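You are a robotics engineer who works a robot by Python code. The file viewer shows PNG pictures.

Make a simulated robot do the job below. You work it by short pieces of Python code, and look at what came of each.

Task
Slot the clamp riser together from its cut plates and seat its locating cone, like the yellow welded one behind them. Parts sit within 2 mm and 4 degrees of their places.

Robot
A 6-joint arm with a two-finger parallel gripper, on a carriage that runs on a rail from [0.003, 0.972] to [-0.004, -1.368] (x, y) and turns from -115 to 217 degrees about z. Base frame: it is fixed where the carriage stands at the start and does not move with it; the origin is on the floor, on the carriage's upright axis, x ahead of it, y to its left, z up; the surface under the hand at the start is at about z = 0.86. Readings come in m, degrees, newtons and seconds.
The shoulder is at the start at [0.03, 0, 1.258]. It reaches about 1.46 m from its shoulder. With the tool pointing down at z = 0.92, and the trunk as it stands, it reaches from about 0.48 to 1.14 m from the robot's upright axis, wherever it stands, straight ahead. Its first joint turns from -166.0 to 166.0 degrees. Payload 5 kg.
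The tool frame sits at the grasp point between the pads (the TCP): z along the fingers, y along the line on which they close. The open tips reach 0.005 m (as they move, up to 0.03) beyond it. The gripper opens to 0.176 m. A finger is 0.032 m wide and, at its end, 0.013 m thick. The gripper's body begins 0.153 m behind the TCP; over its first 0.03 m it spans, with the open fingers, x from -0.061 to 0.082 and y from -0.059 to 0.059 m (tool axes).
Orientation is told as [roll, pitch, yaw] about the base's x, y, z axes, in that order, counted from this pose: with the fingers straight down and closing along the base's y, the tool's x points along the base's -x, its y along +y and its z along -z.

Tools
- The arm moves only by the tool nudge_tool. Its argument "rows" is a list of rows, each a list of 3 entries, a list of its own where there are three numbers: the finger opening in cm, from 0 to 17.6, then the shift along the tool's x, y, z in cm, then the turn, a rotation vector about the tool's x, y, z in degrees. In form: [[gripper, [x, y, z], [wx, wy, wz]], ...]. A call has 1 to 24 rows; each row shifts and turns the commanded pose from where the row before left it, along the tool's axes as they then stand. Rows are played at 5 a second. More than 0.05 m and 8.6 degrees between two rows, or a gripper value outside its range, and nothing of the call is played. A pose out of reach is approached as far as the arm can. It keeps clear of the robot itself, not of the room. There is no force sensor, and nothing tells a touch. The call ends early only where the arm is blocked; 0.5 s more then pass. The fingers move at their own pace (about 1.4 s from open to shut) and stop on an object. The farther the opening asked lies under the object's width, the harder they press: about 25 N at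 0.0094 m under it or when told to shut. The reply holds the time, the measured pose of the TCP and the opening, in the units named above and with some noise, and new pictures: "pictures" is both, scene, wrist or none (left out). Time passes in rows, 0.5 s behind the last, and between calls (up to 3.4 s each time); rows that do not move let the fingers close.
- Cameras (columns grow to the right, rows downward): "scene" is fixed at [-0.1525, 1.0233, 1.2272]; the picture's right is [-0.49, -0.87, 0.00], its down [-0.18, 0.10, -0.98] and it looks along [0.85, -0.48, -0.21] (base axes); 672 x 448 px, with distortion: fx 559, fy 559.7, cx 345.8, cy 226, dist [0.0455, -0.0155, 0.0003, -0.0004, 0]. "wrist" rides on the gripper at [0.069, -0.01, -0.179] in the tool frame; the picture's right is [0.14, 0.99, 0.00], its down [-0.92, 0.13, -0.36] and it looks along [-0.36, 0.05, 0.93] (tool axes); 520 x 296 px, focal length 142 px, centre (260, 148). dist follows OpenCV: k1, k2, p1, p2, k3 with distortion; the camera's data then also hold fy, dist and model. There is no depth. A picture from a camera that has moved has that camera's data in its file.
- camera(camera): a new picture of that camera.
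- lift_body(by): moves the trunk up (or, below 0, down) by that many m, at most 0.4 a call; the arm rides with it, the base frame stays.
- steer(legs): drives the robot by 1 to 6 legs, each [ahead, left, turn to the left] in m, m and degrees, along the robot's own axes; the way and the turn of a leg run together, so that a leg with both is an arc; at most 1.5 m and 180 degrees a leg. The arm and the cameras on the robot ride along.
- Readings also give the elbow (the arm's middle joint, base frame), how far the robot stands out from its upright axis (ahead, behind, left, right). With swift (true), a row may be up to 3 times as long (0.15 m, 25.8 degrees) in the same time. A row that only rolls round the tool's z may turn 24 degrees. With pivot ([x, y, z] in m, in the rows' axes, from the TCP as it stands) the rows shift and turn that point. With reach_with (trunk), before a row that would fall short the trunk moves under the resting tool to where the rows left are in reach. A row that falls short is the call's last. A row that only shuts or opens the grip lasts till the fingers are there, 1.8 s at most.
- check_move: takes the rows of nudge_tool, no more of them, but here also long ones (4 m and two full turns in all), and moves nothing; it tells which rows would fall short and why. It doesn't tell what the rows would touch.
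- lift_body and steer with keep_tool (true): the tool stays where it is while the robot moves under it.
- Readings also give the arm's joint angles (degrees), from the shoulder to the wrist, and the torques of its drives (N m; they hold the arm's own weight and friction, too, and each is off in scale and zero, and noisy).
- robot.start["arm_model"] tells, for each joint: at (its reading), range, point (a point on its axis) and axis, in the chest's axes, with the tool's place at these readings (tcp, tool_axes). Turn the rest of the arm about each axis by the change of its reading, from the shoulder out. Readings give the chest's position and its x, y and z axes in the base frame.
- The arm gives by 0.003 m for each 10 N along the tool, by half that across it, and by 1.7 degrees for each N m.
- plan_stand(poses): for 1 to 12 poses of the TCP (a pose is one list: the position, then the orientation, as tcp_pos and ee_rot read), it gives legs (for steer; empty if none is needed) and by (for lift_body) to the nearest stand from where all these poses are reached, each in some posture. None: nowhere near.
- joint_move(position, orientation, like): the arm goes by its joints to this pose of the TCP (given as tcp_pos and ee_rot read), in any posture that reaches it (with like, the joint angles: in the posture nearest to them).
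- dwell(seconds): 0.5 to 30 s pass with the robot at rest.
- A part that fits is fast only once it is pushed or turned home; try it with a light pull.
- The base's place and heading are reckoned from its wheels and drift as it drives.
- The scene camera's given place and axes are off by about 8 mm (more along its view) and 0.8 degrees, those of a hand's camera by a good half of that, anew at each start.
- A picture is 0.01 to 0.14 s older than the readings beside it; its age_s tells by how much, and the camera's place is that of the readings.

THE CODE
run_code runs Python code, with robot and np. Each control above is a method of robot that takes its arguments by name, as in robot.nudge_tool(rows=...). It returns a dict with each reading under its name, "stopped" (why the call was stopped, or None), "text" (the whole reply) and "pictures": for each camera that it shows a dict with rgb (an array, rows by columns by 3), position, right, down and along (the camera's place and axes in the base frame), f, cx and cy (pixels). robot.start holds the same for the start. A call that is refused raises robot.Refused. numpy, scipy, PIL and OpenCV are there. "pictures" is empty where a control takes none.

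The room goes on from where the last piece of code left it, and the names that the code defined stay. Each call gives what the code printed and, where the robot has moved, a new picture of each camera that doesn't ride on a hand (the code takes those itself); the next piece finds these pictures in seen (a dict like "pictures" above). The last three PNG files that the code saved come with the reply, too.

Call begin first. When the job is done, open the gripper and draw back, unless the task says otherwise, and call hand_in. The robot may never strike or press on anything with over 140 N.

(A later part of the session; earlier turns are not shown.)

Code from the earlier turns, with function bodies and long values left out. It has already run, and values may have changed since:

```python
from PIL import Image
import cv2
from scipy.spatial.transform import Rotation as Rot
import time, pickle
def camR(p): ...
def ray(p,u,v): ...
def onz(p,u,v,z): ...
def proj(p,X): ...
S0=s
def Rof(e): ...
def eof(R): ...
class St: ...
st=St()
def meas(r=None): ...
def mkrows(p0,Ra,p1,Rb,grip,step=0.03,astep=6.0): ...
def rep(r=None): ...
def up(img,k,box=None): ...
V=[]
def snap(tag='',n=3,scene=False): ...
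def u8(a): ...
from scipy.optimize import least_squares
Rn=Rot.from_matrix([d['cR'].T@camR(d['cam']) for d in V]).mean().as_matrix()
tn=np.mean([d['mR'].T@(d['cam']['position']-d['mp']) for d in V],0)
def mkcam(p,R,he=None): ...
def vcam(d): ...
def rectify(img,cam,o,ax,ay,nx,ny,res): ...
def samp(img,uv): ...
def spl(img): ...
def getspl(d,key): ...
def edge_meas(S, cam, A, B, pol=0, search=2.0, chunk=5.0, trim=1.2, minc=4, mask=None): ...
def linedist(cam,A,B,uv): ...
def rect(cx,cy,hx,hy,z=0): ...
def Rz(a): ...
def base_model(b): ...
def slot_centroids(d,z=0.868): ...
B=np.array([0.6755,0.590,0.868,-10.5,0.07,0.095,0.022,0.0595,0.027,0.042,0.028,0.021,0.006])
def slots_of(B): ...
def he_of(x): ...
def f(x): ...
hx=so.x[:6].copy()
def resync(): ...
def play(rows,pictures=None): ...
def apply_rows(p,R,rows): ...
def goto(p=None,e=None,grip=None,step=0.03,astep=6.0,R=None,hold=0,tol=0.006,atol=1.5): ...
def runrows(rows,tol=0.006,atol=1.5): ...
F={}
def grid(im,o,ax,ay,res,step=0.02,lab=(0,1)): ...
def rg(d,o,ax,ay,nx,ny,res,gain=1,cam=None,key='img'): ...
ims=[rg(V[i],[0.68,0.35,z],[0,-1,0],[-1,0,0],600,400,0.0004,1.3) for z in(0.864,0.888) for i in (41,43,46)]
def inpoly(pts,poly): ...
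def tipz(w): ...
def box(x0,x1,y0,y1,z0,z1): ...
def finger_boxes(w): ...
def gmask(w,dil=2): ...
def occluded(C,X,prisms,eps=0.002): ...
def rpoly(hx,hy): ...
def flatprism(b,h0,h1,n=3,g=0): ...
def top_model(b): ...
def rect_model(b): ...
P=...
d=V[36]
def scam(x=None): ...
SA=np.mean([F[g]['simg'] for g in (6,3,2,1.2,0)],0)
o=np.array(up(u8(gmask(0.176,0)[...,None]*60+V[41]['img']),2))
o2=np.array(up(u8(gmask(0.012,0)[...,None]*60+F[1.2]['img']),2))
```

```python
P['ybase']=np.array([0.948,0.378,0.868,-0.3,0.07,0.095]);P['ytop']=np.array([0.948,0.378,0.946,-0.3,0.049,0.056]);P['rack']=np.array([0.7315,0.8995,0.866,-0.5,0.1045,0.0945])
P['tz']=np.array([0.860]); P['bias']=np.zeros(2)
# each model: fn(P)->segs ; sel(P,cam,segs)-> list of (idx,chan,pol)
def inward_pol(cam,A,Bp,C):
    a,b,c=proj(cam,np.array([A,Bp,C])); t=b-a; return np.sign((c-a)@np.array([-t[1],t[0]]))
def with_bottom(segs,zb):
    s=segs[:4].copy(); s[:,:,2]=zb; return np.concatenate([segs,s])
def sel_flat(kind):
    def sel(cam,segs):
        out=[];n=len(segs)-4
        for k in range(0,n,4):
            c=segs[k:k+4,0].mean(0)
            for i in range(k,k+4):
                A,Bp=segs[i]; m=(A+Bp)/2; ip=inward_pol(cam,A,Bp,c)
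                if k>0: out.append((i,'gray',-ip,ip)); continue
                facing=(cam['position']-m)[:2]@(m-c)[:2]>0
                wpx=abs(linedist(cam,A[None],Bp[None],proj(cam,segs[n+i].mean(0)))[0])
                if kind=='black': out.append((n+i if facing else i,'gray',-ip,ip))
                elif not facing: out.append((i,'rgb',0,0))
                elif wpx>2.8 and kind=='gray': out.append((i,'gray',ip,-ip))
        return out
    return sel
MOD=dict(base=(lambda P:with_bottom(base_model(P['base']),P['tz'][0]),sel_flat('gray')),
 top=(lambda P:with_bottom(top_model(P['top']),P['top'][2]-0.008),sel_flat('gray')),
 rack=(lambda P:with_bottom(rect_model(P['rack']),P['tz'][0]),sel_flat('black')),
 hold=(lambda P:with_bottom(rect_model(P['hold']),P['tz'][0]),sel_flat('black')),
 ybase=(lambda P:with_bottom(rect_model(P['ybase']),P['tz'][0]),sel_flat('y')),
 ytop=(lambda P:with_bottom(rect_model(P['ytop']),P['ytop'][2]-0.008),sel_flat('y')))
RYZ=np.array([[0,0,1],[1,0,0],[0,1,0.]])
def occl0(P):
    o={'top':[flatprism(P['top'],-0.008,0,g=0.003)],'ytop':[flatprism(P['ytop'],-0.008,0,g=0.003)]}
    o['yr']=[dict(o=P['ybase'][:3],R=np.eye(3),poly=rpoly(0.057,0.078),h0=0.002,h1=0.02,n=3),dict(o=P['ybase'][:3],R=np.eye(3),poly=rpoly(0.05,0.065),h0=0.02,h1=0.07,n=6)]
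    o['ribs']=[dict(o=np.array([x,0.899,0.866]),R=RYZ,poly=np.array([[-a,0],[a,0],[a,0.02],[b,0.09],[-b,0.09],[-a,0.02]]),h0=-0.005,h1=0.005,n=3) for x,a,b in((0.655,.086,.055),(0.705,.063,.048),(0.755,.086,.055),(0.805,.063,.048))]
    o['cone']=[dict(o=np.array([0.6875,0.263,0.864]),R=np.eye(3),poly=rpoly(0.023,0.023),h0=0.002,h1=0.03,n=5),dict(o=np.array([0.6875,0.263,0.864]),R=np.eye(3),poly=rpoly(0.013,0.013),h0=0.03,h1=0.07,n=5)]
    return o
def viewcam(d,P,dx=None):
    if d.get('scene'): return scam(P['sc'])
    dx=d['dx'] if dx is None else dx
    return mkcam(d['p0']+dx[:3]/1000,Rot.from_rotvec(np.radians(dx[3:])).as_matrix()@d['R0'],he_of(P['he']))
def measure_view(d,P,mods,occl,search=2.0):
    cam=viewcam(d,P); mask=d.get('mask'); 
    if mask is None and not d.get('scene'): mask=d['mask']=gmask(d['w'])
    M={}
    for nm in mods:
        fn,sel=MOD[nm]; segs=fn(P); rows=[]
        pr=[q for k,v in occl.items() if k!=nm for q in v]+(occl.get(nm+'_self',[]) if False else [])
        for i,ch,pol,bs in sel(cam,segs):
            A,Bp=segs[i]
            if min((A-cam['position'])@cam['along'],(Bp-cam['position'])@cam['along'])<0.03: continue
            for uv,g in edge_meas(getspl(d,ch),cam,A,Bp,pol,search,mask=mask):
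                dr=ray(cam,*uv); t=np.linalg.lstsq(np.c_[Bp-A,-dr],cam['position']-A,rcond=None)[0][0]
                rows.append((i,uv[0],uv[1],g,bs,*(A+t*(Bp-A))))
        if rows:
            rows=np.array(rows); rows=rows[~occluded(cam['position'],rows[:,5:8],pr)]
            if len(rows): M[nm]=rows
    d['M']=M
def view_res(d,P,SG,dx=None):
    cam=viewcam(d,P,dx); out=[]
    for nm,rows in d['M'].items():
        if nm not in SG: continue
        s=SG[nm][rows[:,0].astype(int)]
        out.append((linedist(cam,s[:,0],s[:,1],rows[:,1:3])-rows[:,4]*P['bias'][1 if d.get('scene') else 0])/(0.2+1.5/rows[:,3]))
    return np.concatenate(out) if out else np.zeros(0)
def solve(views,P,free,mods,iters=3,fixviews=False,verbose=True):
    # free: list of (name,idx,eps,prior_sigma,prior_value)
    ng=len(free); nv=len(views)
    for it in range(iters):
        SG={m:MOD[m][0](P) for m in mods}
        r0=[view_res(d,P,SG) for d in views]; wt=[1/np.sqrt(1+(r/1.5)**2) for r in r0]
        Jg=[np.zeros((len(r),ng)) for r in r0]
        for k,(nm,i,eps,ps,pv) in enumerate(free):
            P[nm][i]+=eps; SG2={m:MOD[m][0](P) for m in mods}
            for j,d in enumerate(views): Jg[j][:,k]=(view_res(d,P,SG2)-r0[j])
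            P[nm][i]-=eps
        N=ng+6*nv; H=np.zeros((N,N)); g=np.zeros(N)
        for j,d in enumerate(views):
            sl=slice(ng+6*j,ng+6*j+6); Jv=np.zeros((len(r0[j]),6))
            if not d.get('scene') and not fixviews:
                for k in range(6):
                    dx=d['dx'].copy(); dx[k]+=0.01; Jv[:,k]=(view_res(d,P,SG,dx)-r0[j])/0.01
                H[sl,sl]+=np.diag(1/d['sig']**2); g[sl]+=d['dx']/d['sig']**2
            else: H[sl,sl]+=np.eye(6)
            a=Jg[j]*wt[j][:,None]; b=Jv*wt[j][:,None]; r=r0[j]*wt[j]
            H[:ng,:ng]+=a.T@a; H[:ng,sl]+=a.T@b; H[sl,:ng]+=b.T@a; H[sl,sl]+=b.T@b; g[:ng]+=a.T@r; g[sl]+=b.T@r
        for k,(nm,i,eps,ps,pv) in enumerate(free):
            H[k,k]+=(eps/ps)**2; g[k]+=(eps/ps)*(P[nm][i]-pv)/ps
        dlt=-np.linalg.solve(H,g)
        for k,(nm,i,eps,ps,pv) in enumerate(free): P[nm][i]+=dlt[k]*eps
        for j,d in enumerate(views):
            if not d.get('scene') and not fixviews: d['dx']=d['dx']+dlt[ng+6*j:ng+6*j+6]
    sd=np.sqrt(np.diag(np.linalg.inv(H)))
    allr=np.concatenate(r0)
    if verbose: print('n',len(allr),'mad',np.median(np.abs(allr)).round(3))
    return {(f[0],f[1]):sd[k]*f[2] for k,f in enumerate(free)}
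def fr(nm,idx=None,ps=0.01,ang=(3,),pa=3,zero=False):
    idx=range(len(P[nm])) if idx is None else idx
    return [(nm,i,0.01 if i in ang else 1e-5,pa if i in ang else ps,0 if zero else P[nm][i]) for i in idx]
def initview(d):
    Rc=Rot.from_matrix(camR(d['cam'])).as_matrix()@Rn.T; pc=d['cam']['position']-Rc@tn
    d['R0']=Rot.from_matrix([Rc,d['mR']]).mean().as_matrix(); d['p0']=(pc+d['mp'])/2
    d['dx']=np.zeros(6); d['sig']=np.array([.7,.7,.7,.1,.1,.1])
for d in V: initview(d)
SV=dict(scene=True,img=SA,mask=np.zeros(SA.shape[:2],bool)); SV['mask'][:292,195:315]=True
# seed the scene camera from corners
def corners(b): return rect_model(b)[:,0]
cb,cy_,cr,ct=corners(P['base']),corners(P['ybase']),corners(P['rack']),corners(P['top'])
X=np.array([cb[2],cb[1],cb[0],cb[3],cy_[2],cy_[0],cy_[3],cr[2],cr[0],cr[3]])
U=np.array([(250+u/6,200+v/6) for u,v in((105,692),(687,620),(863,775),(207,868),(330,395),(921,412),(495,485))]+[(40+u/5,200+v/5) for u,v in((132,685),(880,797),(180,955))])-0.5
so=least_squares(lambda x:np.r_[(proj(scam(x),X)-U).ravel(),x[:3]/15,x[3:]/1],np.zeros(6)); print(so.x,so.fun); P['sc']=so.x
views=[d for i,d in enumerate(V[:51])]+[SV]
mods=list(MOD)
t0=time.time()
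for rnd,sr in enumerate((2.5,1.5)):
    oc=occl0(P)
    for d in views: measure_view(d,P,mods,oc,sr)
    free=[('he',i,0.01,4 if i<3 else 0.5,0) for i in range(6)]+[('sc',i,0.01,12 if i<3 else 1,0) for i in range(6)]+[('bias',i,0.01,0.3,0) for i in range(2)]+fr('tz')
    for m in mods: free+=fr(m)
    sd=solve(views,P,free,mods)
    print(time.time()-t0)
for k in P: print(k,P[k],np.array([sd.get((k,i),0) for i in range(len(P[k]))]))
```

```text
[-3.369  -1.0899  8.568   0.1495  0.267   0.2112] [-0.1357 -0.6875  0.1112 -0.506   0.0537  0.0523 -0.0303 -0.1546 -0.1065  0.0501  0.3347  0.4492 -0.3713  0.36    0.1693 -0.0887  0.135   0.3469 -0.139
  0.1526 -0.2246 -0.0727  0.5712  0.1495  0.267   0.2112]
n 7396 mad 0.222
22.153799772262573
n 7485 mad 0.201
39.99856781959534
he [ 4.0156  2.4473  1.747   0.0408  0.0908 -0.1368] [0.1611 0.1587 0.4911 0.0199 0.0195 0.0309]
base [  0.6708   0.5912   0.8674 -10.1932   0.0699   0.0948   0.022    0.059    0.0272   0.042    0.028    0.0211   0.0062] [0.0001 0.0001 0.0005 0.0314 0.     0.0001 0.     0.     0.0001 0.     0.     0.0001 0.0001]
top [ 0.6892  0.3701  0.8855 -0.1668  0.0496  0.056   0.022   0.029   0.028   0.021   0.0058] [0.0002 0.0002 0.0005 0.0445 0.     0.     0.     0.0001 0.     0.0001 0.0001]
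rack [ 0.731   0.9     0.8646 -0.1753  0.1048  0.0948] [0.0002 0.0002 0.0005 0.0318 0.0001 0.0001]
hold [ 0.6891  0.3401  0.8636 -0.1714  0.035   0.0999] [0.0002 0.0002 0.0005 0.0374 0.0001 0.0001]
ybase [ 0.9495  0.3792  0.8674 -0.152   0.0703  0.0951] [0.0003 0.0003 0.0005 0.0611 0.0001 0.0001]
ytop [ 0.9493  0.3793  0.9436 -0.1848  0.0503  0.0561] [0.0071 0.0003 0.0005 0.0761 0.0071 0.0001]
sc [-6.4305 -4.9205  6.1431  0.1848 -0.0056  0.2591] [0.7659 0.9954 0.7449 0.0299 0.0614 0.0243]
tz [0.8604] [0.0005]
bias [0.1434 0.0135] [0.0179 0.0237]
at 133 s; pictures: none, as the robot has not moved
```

```python
HE=he_of(P['he'])
def setfit(d): d['fp']=d['p0']+d['dx'][:3]/1000; d['fR']=Rot.from_rotvec(np.radians(d['dx'][3:])).as_matrix()@d['R0']
for i,d in enumerate(V[:51]):
    setfit(d); print(i,d['cp'].round(2),eof(d['cR']).round(0),((d['fp']-d['cp'])*1000).round(1),np.degrees(Rot.from_matrix(d['fR']@d['cR'].T).as_rotvec()).round(2),d['dx'].round(1),sum(len(v) for v in d['M'].values()))
SV['simg']=SA
ims=[rg(SV,[x,0.90,0.91],[0,-1,0],[0,0,-1],900,520,0.00022,1.7,cam=scam()) for x in(0.6525,0.7025,0.7525,0.8025)]
Image.fromarray(np.vstack([np.hstack(ims[:2]),np.hstack(ims[2:])])).save('a.png')
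ims=[rg(V[i],[x,0.90,0.91],[0,-1,0],[0,0,-1],900,520,0.00022,1.7) for i,x in((28,0.8025),(25,0.8025),(23,0.8025),(19,0.6525))]
Image.fromarray(np.vstack([np.hstack(ims[:2]),np.hstack(ims[2:])])).save('b.png')
```

```text
0 [0.72 0.58 1.05] [0. 0. 0.] [-1.7  0.3  1.2] [ 0.   -0.01  0.06] [-0.1 -0.1  0.2  0.1 -0.   0. ] 171
1 [0.7  0.6  0.96] [0. 0. 0.] [-1.5  0.4  0.2] [-0.01 -0.    0.05] [ 0.  -0.3 -0.3  0.   0.   0. ] 222
2 [0.68 0.59 0.92] [  0.   0. -10.] [-0.8  1.6  0.5] [ 0.01  0.2  -0.07] [ 1.   0.   0.4 -0.   0.   0. ] 180
3 [0.66 0.6  0.96] [  0.   0. -10.] [-0.5  0.1  0.3] [ 0.03  0.21 -0.08] [-0.4  0.5 -0.2  0.   0.1  0. ] 116
4 [0.68 0.6  0.96] [  0.   0. -45.] [-1.7  0.8  0.5] [-0.14  0.05  0.01] [-1.4 -0.9  0.2 -0.1  0.   0. ] 171
5 [0.67 0.58 0.96] [  0.   0. -90.] [-1.6  0.4  0.2] [-0.01 -0.1   0.14] [-0.1  0.4 -0.3  0.   0.  -0. ] 162
6 [0.67 0.56 1.  ] [   0.    0. -100.] [-1.8  0.  -0. ] [-0.04 -0.03 -0.01] [-0.   0.2 -0.1 -0.  -0.  -0. ] 142
7 [0.7  0.62 1.  ] [  0.   0. -20.] [-1.3  0.9 -0.1] [-0.04  0.04  0.21] [ 0.2  0.7 -1.1 -0.1 -0.  -0. ] 140
8 [0.68 0.62 0.96] [ 0.  0. 40.] [-1.5  0.2  0.1] [-0.02  0.04 -0.  ] [-0.7  0.2 -0.5 -0.1 -0.  -0.1] 208
9 [0.67 0.62 0.96] [ 0.  0. 80.] [-1.1 -0.2  0.6] [-0.01 -0.09 -0.  ] [-0.8  0.4  0.2  0.1 -0.   0. ] 166
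10 [0.67 0.6  0.92] [ 0.  0. 80.] [-2.1 -0.1  0.4] [ 0.01 -0.11 -0.01] [-0.5  0.4  0.1  0.1 -0.1  0. ] 165
11 [0.65 0.64 1.  ] [ 0.  0. 90.] [-2.1 -0.4  0.8] [ 0.23 -0.08 -0.2 ] [ 0.4 -0.2 -0.1 -0.1 -0.  -0. ] 156
12 [0.67 0.62 1.  ] [ 0.  0. 45.] [-1.8 -0.3  0.1] [-0.01 -0.06 -0.02] [-0.  -0.6  0.4  0.   0.1  0. ] 181
13 [0.66 0.62 0.99] [ -2. -12.  24.] [ 0.2 -0.1  0.5] [-0.14  0.11 -0.14] [-0.1  0.5  0.  -0.1  0.1 -0. ] 173
14 [0.69 0.61 0.99] [-3. 38. 22.] [ 0.3  1.  -0.3] [ 0.13  0.   -0.09] [-0.4  0.8 -0.4  0.1 -0.  -0. ] 143
15 [0.71 0.62 1.  ] [18. 14. 23.] [-0.4  0.4  0.8] [-0.02 -0.04 -0.05] [-0.   1.   0.7  0.  -0.  -0.1] 226
16 [0.71 0.62 1.  ] [-22.  14.  23.] [-0.2  0.  -0.6] [ 0.01 -0.    0.16] [-0.1 -0.1 -0.4 -0.  -0.   0.1] 163
17 [0.6  0.88 1.01] [-3. 13. 23.] [ 0.4  0.1 -0.1] [0.02 0.   0.02] [-0.3  0.3  0.3  0.  -0.  -0. ] 153
18 [0.51 0.84 1.02] [-3. 13. 23.] [-0.6 -0.2 -1. ] [ 0.07 -0.02  0.01] [-0.6  0.1 -0.3  0.   0.  -0. ] 102
19 [0.53 0.84 1.01] [ -2. -10.  24.] [-0.2 -0.1 -0.3] [0.07 0.06 0.08] [-0.4  0.2 -0.7  0.   0.   0.1] 127
20 [0.69 0.91 0.98] [-3. 15. 23.] [ 0.4 -0.4 -0. ] [ 0.13 -0.03  0.21] [ 0.2 -0.5 -0.5  0.1  0.   0. ] 169
21 [0.69 0.91 0.98] [-3. 45. 21.] [0.6 1.1 0.2] [0.12 0.13 0.13] [-0.4 -0.2  0.2  0.   0.  -0.1] 137
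22 [0.64 0.89 1.  ] [ 9. 12. 69.] [1.2 1.1 0.3] [ 0.08 -0.11 -0.13] [ 0.3  0.5 -0.1 -0.  -0.  -0. ] 82
23 [0.61 0.88 0.99] [ 15.   2. 114.] [ 0.6  0.4 -0.7] [-0.04  0.06 -0.05] [ 0.2  0.2  0.1 -0.   0.  -0. ] 72
24 [0.53 0.85 1.01] [ 15.   2. 114.] [0.9 0.2 0.5] [-0.07  0.13 -0.09] [-0.1 -0.1 -0.8  0.   0.1  0. ] 49
25 [0.68 0.91 0.97] [ 15.   2. 114.] [ 0.1 -0.1  0.3] [-0.04 -0.02 -0.08] [ 0.5  0.  -0.1  0.  -0.   0. ] 71
26 [0.58 0.94 0.98] [ 15.   2. 114.] [ 0.5  0.9 -0.4] [-0.09  0.09 -0.06] [ 0.5 -0.4  0.4 -0.  -0.   0. ] 65
27 [0.71 0.89 0.99] [ 0.  0. 90.] [ 1.   0.9 -0.1] [-0.07  0.07  0.08] [ 0.7 -0.4 -0.3 -0.1 -0.  -0. ] 46
28 [0.63 0.89 0.99] [ 0.  0. 90.] [ 1.4  0.4 -0.1] [0.06 0.12 0.08] [-0.1  0.4 -0.2  0.   0.   0. ] 50
29 [0.79 0.89 0.99] [ 0.  0. 90.] [ 0.5  1.5 -1.1] [0.01 0.09 0.12] [ 0.3 -0.2 -0.  -0.  -0.  -0. ] 57
30 [0.71 0.96 0.99] [ 0.  0. 90.] [ 0.8  0.1 -0.4] [0.08 0.09 0.04] [-0.8  0.1 -0.1  0.1  0.  -0. ] 50
31 [0.71 0.9  1.  ] [ 0.  0. 45.] [1.  0.1 0.5] [ 0.21 -0.06  0.13] [ 0.2 -0.   0.1 -0.  -0.  -0. ] 64
32 [0.7  0.9  0.99] [ 0.  0. -0.] [0.9 0.9 0.4] [0.22 0.06 0.04] [-0.  -0.1 -0.   0.  -0.  -0. ] 161
33 [0.6  0.9  0.99] [-0.  0.  0.] [0.2 0.4 0.7] [0.24 0.03 0.07] [-0.   0.3  0.7  0.   0.  -0. ] 109
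34 [0.78 0.9  0.99] [-0.  0. -0.] [0.8 1.  1.3] [0.2  0.08 0.09] [-0.  -0.3 -0.3 -0.  -0.   0. ] 162
35 [0.76 0.9  1.  ] [-0. 30. -0.] [1.6 1.3 0.7] [-0.04  0.15  0.29] [ 0.2 -0.9  0.7 -0.1 -0.  -0.1] 156
36 [0.85 0.9  1.  ] [-0. 30. -0.] [0.2 0.7 0.3] [-0.03  0.08  0.29] [ 0.6 -0.3 -0.1 -0.1 -0.1 -0. ] 142
37 [0.72 0.62 0.98] [-0. 30. -0.] [ 0.9 -0.   0.3] [-0.01  0.09 -0.17] [ 0.5 -0.1  0.8 -0.  -0.   0.1] 145
38 [0.72 0.58 1.  ] [20. 10. -0.] [1.1 1.1 0.4] [-0.1  -0.07  0.23] [-0.4  0.2  0.2 -0.1  0.  -0.1] 227
39 [0.72 0.62 1.  ] [-20.  10.   0.] [1.7 1.1 0.8] [-0.02 -0.03  0.12] [ 0.2 -0.1  0.3  0.1 -0.  -0.1] 170
40 [0.72 0.46 1.  ] [ 0.  0. -0.] [2.  0.6 0.7] [-0.   -0.01  0.14] [-0.1  0.3 -0.2 -0.1  0.   0. ] 211
41 [0.7  0.37 0.99] [ 0.  0. -0.] [1.9 1.7 1. ] [0.02 0.02 0.13] [ 0.3 -0.2  0.1 -0.   0.   0. ] 185
42 [0.72 0.3  0.99] [ 0.  0. -0.] [ 1.6  1.4 -0.3] [0.06 0.   0.13] [0.1 0.4 0.6 0.  0.  0. ] 207
43 [0.64 0.33 0.99] [ 0.  0. -0.] [ 1.8  1.1 -0.1] [ 0.   -0.01  0.1 ] [ 1.   0.1 -0.1  0.1 -0.   0.1] 137
44 [0.68 0.33 0.99] [  0.   0. -45.] [1.5 1.2 0. ] [-0.02  0.35  0.04] [0.2 0.3 0.4 0.  0.  0. ] 164
45 [0.68 0.36 0.99] [  0.   0. -90.] [2.3 1.5 0.1] [-0.05  0.12  0.03] [ 0.1 -0.1  0.6  0.1 -0.  -0. ] 153
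46 [0.68 0.26 0.99] [  0.   0. -90.] [ 1.3  0.2 -0.1] [0.   0.07 0.05] [ 0.2 -0.4 -0.3 -0.1 -0.1 -0. ] 162
47 [0.7  0.38 1.03] [-0.  0.  0.] [1.4 1.7 1.2] [-0.04 -0.09  0.18] [ 0.2  0.4 -0.3 -0.   0.   0. ] 179
48 [0.86 0.4  1.05] [-0.  0.  0.] [0.6 1.2 0.4] [-0.06 -0.09  0.17] [-0.2 -1.2  0.5 -0.  -0.   0.1] 237
49 [0.97 0.4  1.05] [-0.  0. -0.] [ 1.1  2.1 -0. ] [-0.06 -0.07  0.17] [ 0.6 -0.3 -0.2 -0.  -0.   0. ] 125
50 [0.62 0.74 1.  ] [  0.   0. -20.] [1.4 0.8 0.6] [ 0.17 -0.13 -0.12] [-0.6 -0.8 -0.2  0.   0.1 -0. ] 66
at 133 s; pictures: a.png, b.png
```

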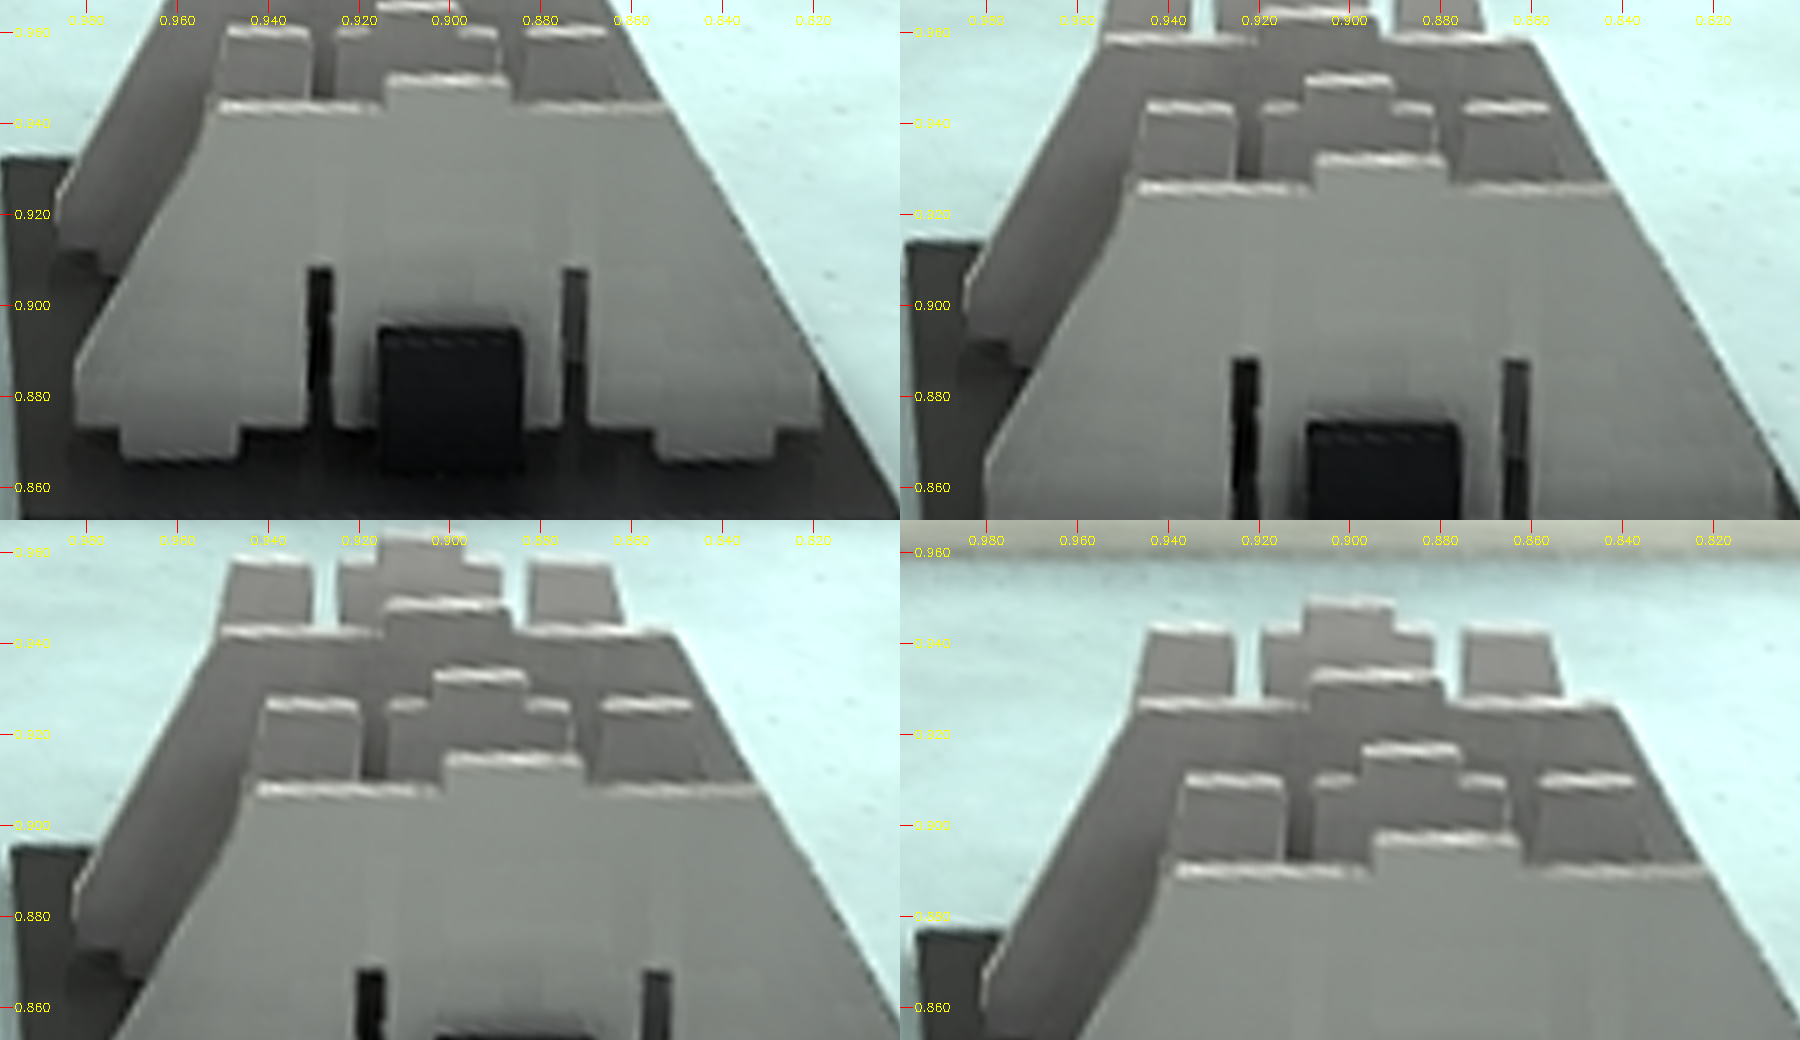

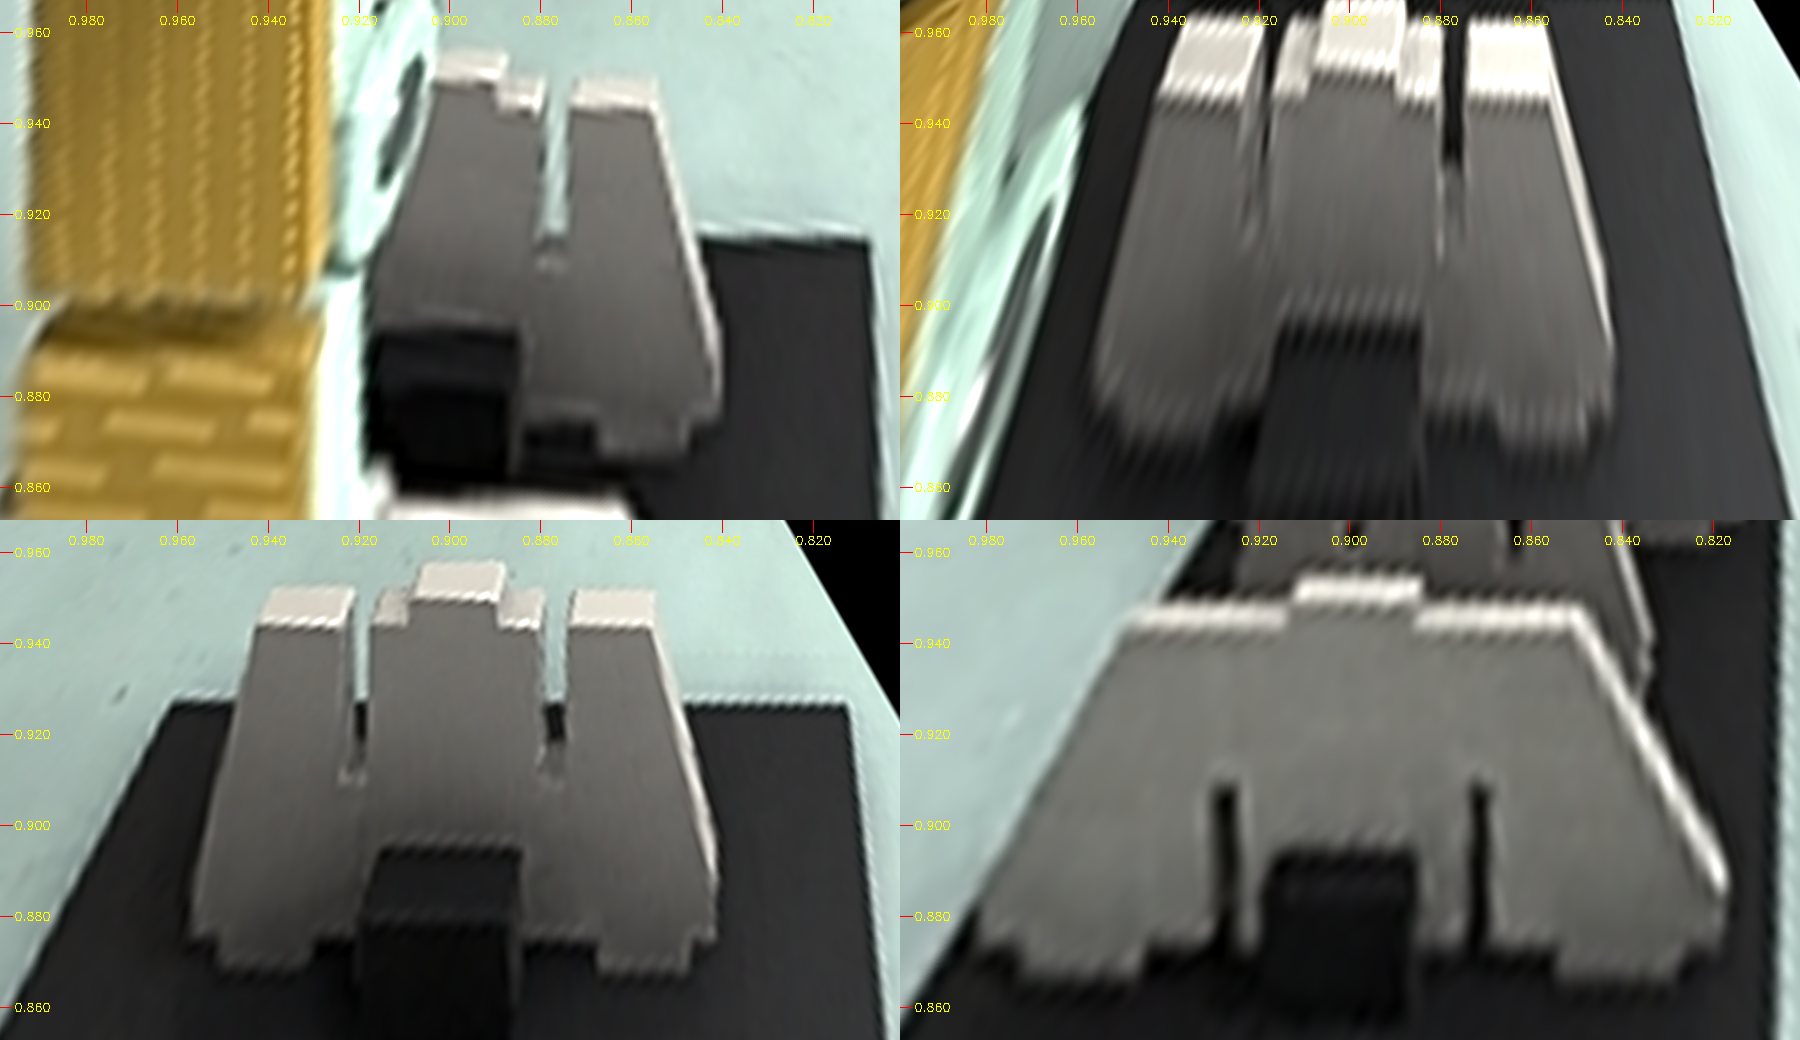

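```python
# shape: a(half length), hv, b(half top), H, tc(tab centre), tw, td, sc(slot centre), sw, sh, ttw, tth, thick
P['Ls']=np.array([0.082,0.012,0.050,0.068,0.059,0.026,0.007,0.028,0.0062,0.0345,0.028,0.006,0.005])
P['Ss']=np.array([0.0575,0.012,0.044,0.068,0.042,0.020,0.007,0.022,0.0062,0.0335,0.020,0.006,0.005])
def ribpoly(s,long):
    a,hv,b,H,tc,tw,td,sc,sw,sh,ttw,tth,th=s
    r=[]
    if long: r+=[(sc-sw/2,0),(sc-sw/2,sh),(sc+sw/2,sh),(sc+sw/2,0)]
    r+=[(tc-tw/2,0),(tc-tw/2,-td),(tc+tw/2,-td),(tc+tw/2,0),(a,0),(a,hv),(b,H)]
    if not long: r+=[(sc+sw/2,H),(sc+sw/2,sh),(sc-sw/2,sh),(sc-sw/2,H)]
    r+=[(ttw/2,H),(ttw/2,H+tth)]
    r=np.array(r); return np.vstack([r,r[::-1]*[-1,1]])
# rib frame: local x = length, local y = up, local z = normal
def ribframe(q): # q: x,y,z,yaw,lean(about length),rock(about normal)
    return np.array(q[:3]),Rz(q[3])@RYZ@Rot.from_euler('xz',q[4:6],degrees=True).as_matrix()
def prism_segs(o,R,poly,th):
    n=len(poly); f=lambda h:np.c_[poly,np.full(n,h)]@R.T+o
    a,b=f(-th/2),f(th/2)
    return np.concatenate([np.stack([a,np.roll(a,-1,0)],1),np.stack([b,np.roll(b,-1,0)],1),np.stack([a,b],1)])
def sel_prism(cam,segs,minw=2.0):
    n=len(segs)//3; C=cam['position']; nz=segs[2*n,1]-segs[2*n,0]; nz/=np.linalg.norm(nz)
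    mid=(segs[0,0]+segs[n,0])/2; near=n if (C-mid)@nz>0 else 0; far=n-near
    out=[]; fac=[]
    for i in range(n):
        A,Bp=segs[near+i]; on=np.cross(Bp-A,nz); on/=np.linalg.norm(on); m=(A+Bp)/2; v=(C-m)/np.linalg.norm(C-m)
        facing=on@v>0; fac.append(on@v)
        wpx=abs(linedist(cam,A[None],Bp[None],proj(cam,segs[far+i].mean(0)))[0])
        fpx=abs(linedist(cam,A[None],Bp[None],proj(cam,m-on*0.006))[0])
        if facing:
            if wpx>minw: out+=[(near+i,'rgb',0,0),(far+i,'rgb',0,0)]
            elif wpx<0.6 and fpx>1.5: out.append((far+i,'rgb',0,0))
        elif fpx>1.5: out.append((near+i,'rgb',0,0))
    for i in range(n):
        a,b=fac[i-1],fac[i]
        e0=segs[i-1,1]-segs[i-1,0]; e1=segs[i,1]-segs[i,0]
        if np.cross(e0,e1)@nz>0 and a*b<0 and max(a,b)>0.3: out.append((2*n+i,'rgb',0,0))
    return out
RIB=dict(L1=('Ls',True),S1=('Ss',False),L2=('Ls',True),S2=('Ss',False))
def ribprism(P,nm,fr_=None):
    sh,lg=RIB[nm]; o,R=fr_ or ribframe(P[nm]); th=P[sh][-1]
    return dict(o=o,R=R,poly=ribpoly(P[sh],lg),h0=-th/2,h1=th/2,n=4)
def ribsegs(P,nm,fr_=None):
    pr=ribprism(P,nm,fr_); return prism_segs(pr['o'],pr['R'],pr['poly'],2*pr['h1'])
for nm,x in zip(RIB,(0.656,0.706,0.756,0.806)):
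    P[nm]=np.array([x,0.900,0.873,-0.17,0,0]); MOD[nm]=((lambda P,nm=nm:ribsegs(P,nm)),sel_prism)
def occl1(P):
    o=occl0(P); del o['ribs']
    o['allribs']=[ribprism(P,nm) for nm in RIB]
    o['clips']=[dict(o=np.array([x+s*0.006,0.9,0.866]),R=RYZ,poly=np.array([[-.018,-.002],[.018,-.002],[.018,0.031],[-.018,0.031]]),h0=-0.0035,h1=0.0035,n=4) for x in(0.656,0.706,0.756,0.806) for s in(-1,1)]
    return o
def overlay(d,mods,k=4,box=None,P_=None,gain=1.3,meas_=True):
    P_=P_ or P; cam=viewcam(d,P_); img=d['img']
    if box is None:
        uv=proj(cam,np.concatenate([MOD[m][0](P_)[:,0] for m in mods])); box=(max(0,int(uv[:,0].min()-8)),max(0,int(uv[:,1].min()-8)),min(img.shape[1],int(uv[:,0].max()+8)),min(img.shape[0],int(uv[:,1].max()+8)))
    im=np.array(up(u8(img*gain),k,box)); T=lambda uv:tuple(int(round(16*v)) for v in((np.array(uv)-box[:2]+0.5)*k-0.5))
    for m in mods:
        segs=MOD[m][0](P_)
        if m in d.get('M',{}):
            for i in set(d['M'][m][:,0].astype(int)):
                a,b=proj(cam,segs[i]); cv2.line(im,T(a),T(b),(0,255,0),1,cv2.LINE_AA,4)
            if meas_:
                for r_ in d['M'][m]: cv2.circle(im,T(r_[1:3]),20,(255,0,0),-1,cv2.LINE_AA,4)
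    return im
def tile(ims,nc):
    h=max(i.shape[0] for i in ims); w=max(i.shape[1] for i in ims); nr=(len(ims)+nc-1)//nc
    o=np.zeros((h*nr,w*nc,3),np.uint8)
    for j,i in enumerate(ims): o[j//nc*h:j//nc*h+i.shape[0],j%nc*w:j%nc*w+i.shape[1]]=i
    return Image.fromarray(o)
rv=V[17:37]+[SV]; mods2=['base','rack','top']+list(RIB)
for sr in (1.8,1.2):
    oc=occl1(P)
    for d in rv: measure_view(d,P,mods2,oc,sr)
    free=fr('Ls',ang=(),ps=0.002)+fr('Ss',ang=(),ps=0.002)
    for nm in RIB: free+=fr(nm,ang=(3,4,5),ps=0.003,pa=1)
    sd=solve(rv,P,free,mods2,iters=2)
for k in ['Ls','Ss']: print(k,P[k]*1000,'\n',1000*np.array([sd.get((k,i),0) for i in range(len(P[k]))]).round(5))
for k in RIB: print(k,P[k],np.array([sd.get((k,i),0) for i in range(len(P[k]))]))
tile([overlay(d,list(RIB),5) for d in (SV,V[23],V[30],V[33])],2).save('a.png')
```

```text
n 4392 mad 0.338
n 4519 mad 0.335
Ls [82.1707 11.5427 49.484  70.0915 58.9086 25.6757  6.9802 27.9178  5.7895 35.2886 26.7044  6.009   5.2936] 
 [0.11 0.32 0.1  0.16 0.17 0.34 0.18 0.06 0.12 0.23 0.13 0.09 0.03]
Ss [58.1653 10.9125 43.8445 69.3803 42.0418 19.8259  6.843  21.9872  6.0737 33.96   18.6969  5.8517  5.2339] 
 [0.17 0.75 0.06 0.31 0.94 1.8  0.25 0.03 0.06 0.25 0.15 0.08 0.03]
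L1 [ 0.6561  0.9002  0.8726 -0.2041  0.026   0.1641] [0.0001 0.0001 0.0001 0.0298 0.0778 0.0656]
S1 [ 0.7059  0.9003  0.8733 -0.1828  0.0762  0.318 ] [0.0001 0.0001 0.0003 0.0429 0.0986 0.1008]
L2 [ 0.7559  0.9     0.8733  0.0134 -0.6273  0.3286] [0.0001 0.0001 0.0002 0.0375 0.0685 0.0713]
S2 [ 0.8059  0.8999  0.8729 -0.1677  0.0086  0.0487] [0.0001 0.0001 0.0003 0.0499 0.1213 0.0755]
at 133 s; pictures: a.png
```

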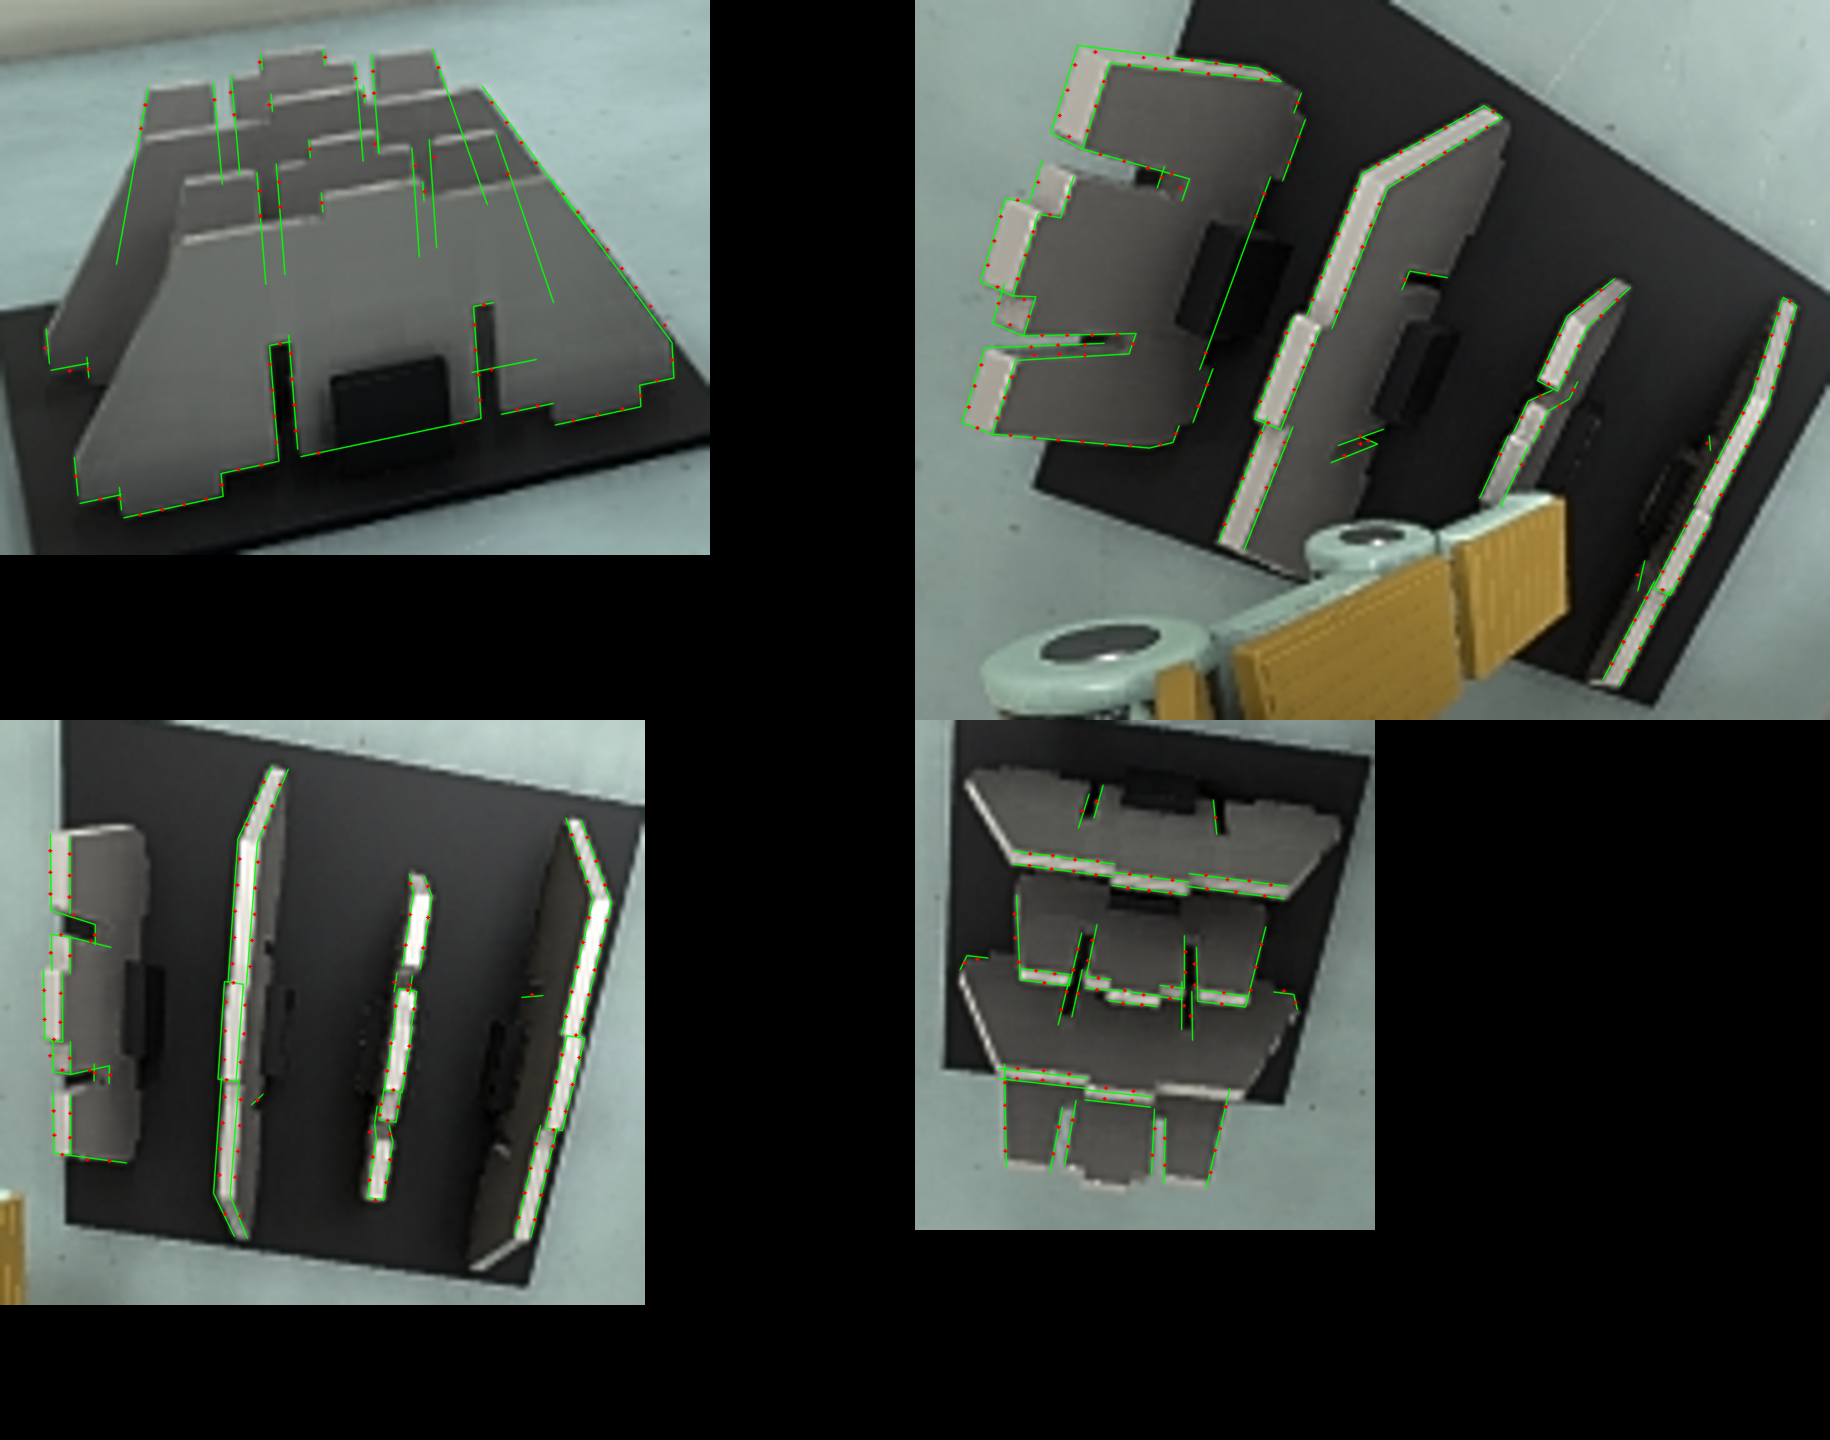

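```python
import copy
for nm_,vs in(('before',V[17:25]),('after',V[26:37])):
    P2=copy.deepcopy(P); sd=solve(vs,P2,[f for n_ in RIB for f in fr(n_,idx=(0,3,4),ang=(3,4,5),ps=0.003,pa=1)],mods2,iters=2,fixviews=True,verbose=False)
    print(nm_,[P2[n_][[0,3,4]] for n_ in RIB])
    if nm_=='after': L2after=P2['L2'].copy()
P['L2']=L2after
for d in V[:51]: setfit(d)
vs=V[27:51]
DR=Rot.from_matrix([d['fR']@d['cR'].T for d in vs]).mean().as_matrix(); Dt=np.mean([d['fp']-DR@d['cp'] for d in vs],0)
print(np.degrees(Rot.from_matrix(DR).as_rotvec()),np.std([d['fp']-DR@d['cp']-Dt for d in vs],0))
st.p=DR@st.p+Dt; st.R=DR@st.R
OCC=occl1
def locate(mods,tag='l',scene=False,occ=None,verbose=True,n=3):
    d=snap(tag,scene=scene,n=n); initview(d)
    d['p0']=(d['p0']*2+d['cp'])/3; d['sig']=np.array([1.,1,1,.12,.12,.12])
    for sr in(1.8,1.2):
        setfit(d); oc=OCC(P)
        if occ: oc.update(occ(d))
        measure_view(d,P,mods,oc,sr); solve([d],P,[],mods,iters=2,verbose=False)
    setfit(d)
    if verbose:
        r=view_res(d,P,{m:MOD[m][0](P) for m in mods})
        print('seen',d['fp'],eof(d['fR']).round(2),'seen-cmd mm',((d['fp']-d['cp'])*1000).round(2),'n',len(r),'mad',np.median(np.abs(r)).round(2),'w',d['w'],'meas-cmd',((d['mp']-d['cp'])*1000).round(1))
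    return d
goto([0.66,0.80,1.03],[0,0,30],grip=2.4); goto([0.7059,0.9003,1.02],[0,0,89.83])
d=locate(['rack','base']+list(RIB))
goto([0.7059,0.9003,0.985],step=0.01)
d=locate(['rack','base']+list(RIB))
Image.fromarray(overlay(d,['rack']+list(RIB),6)).save('a.png')
```

```text
before [array([ 0.6561, -0.18  , -0.1135]), array([ 0.7058, -0.1593,  0.051 ]), array([ 0.7559, -0.0975, -0.3942]), array([ 0.8059, -0.1635, -0.0516])]
after [array([ 0.656 , -0.2049,  0.1397]), array([ 0.7061, -0.162 ,  0.0521]), array([ 0.7563,  0.4375, -1.703 ]), array([ 0.806 , -0.1491,  0.0695])]
[0.0359 0.0501 0.1003] [0.0004 0.0005 0.0006]
seen [0.7075 0.9007 1.0207] [-0.02  0.07 89.72] seen-cmd mm [1.62 0.4  0.75] n 122 mad 0.25 w 0.0242 meas-cmd [1.4 0.2 1. ]
seen [0.707  0.9007 0.9849] [ 0.05  0.06 89.7 ] seen-cmd mm [ 1.06  0.38 -0.11] n 145 mad 0.34 w 0.0242 meas-cmd [-0.3 -0.1 -0. ]
at 140 s; pictures: scene, a.png
```

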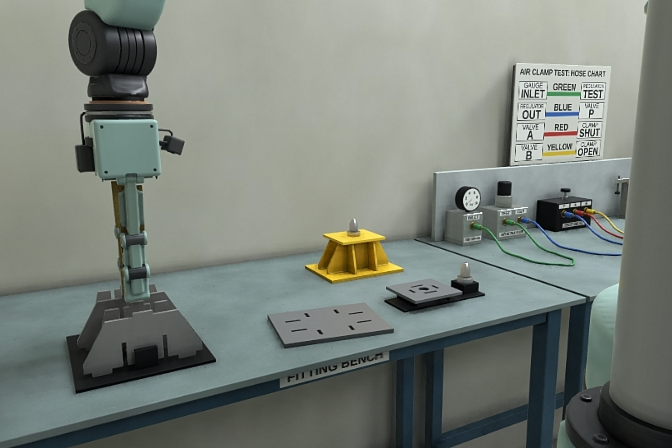

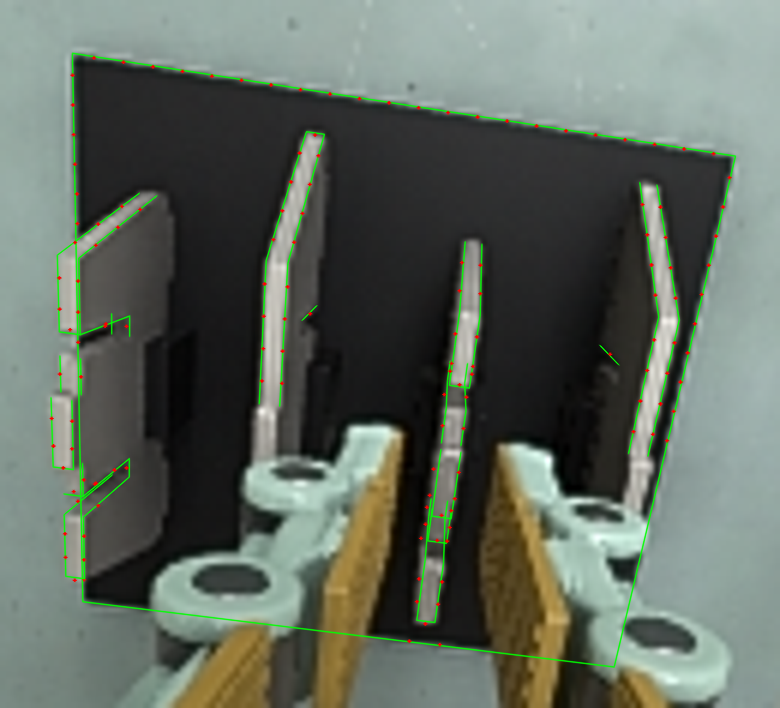

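```python
def correct(d,pt,et=None,Rt=None,gain=1.0,step=0.01,**kw):
    Rt=Rof(et) if Rt is None else Rt
    dR=Rot.from_rotvec(gain*Rot.from_matrix(Rt@d['fR'].T).as_rotvec()).as_matrix()
    return goto(st.p+gain*(np.array(pt)-d['fp']),R=dR@st.R,step=step,**kw)
correct(d,[0.7060,0.9003,0.960],[0,0,89.83],step=0.008)
d=locate(['rack']+list(RIB))
correct(d,[0.7060,0.9003,0.945],[0,0,89.83],step=0.005)
d=locate(['rack']+list(RIB),scene=True)
tile([overlay(d,['rack']+list(RIB),5),np.array(up(u8(d['simg']),5,(60,240,230,400)))],2).save('a.png')
```

```text
seen [0.7065 0.9    0.9599] [ 0.03  0.04 89.69] seen-cmd mm [ 1.6   0.1  -0.24] n 153 mad 0.29 w 0.0242 meas-cmd [ 0.8  1.4 -0.4]
seen [0.7061 0.9003 0.9452] [ 0.02  0.06 89.69] seen-cmd mm [ 1.72  0.11 -0.02] n 161 mad 0.44 w 0.0242 meas-cmd [ 1.8 -0.6  0.6]
at 143 s; pictures: scene, a.png
```

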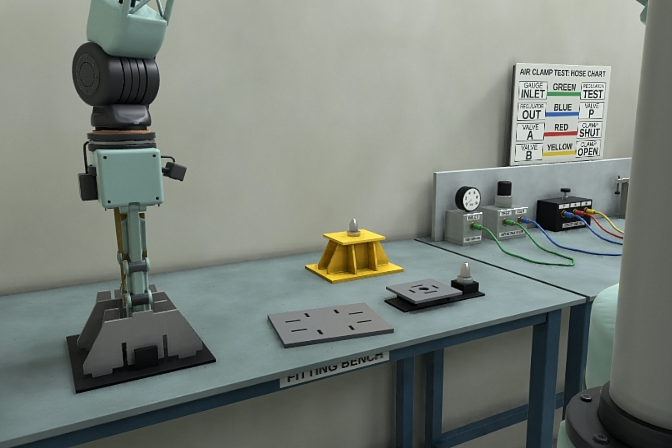

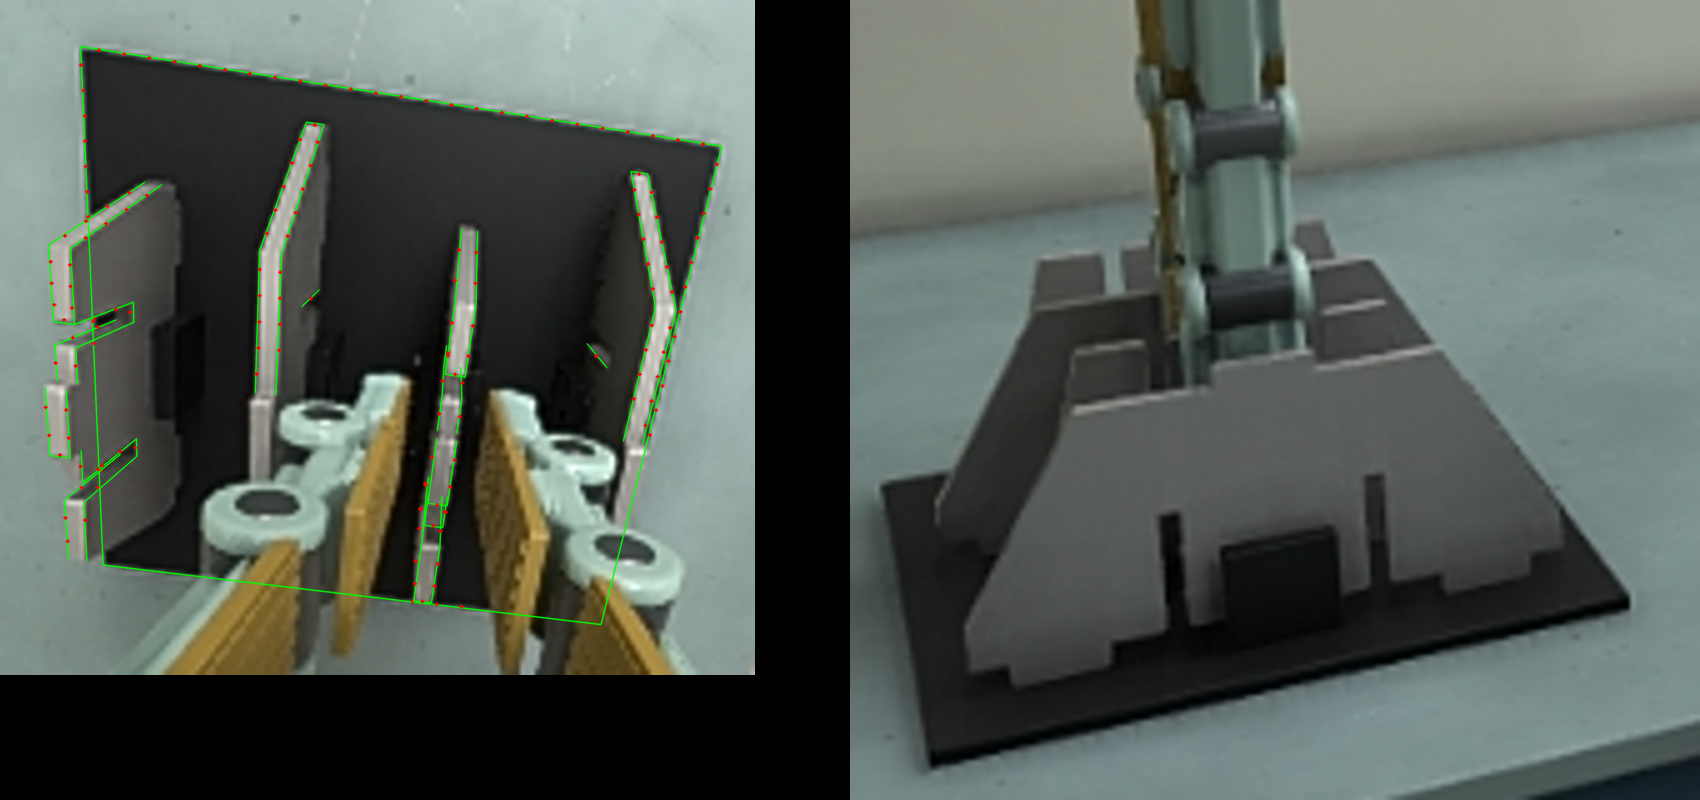

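```python
dpre=d
goto(grip=1.0); goto(grip=0); 
d=locate(['rack','L1','L2','S2'],scene=True); dg=d
goto(st.p+[0,0,0.012],step=0.003); d1=locate(['rack','L1','L2','S2'])
goto(st.p+[0,0,0.028],step=0.007); goto(st.p+[0,0,0.07],step=0.015)
d2=snap('h',scene=True); rep()
tile([np.array(up(u8(x['img']*1.3),6,(215,65,305,200))) for x in(dg,d1,d2)],3).save('a.png')
```

```text
seen [0.7063 0.9002 0.9452] [ 0.06  0.   90.18] seen-cmd mm [ 1.85 -0.   -0.07] n 141 mad 0.29 w 0.0049 meas-cmd [ 1.8 -0.6  0.6]
seen [0.7066 0.9003 0.957 ] [ 0.08 -0.02 90.2 ] seen-cmd mm [ 2.22  0.11 -0.28] n 135 mad 0.27 w 0.0049 meas-cmd [2.8 0.3 0.3]
t 150.1 tcp [0.7039, 0.9012, 1.0558] rot [0.1, 0.0, 90.1] w 0.0049 | cmd [0.7044 0.9002 1.0552] [-0.08 -0.1  90.1 ]
at 150 s; pictures: scene, a.png
```

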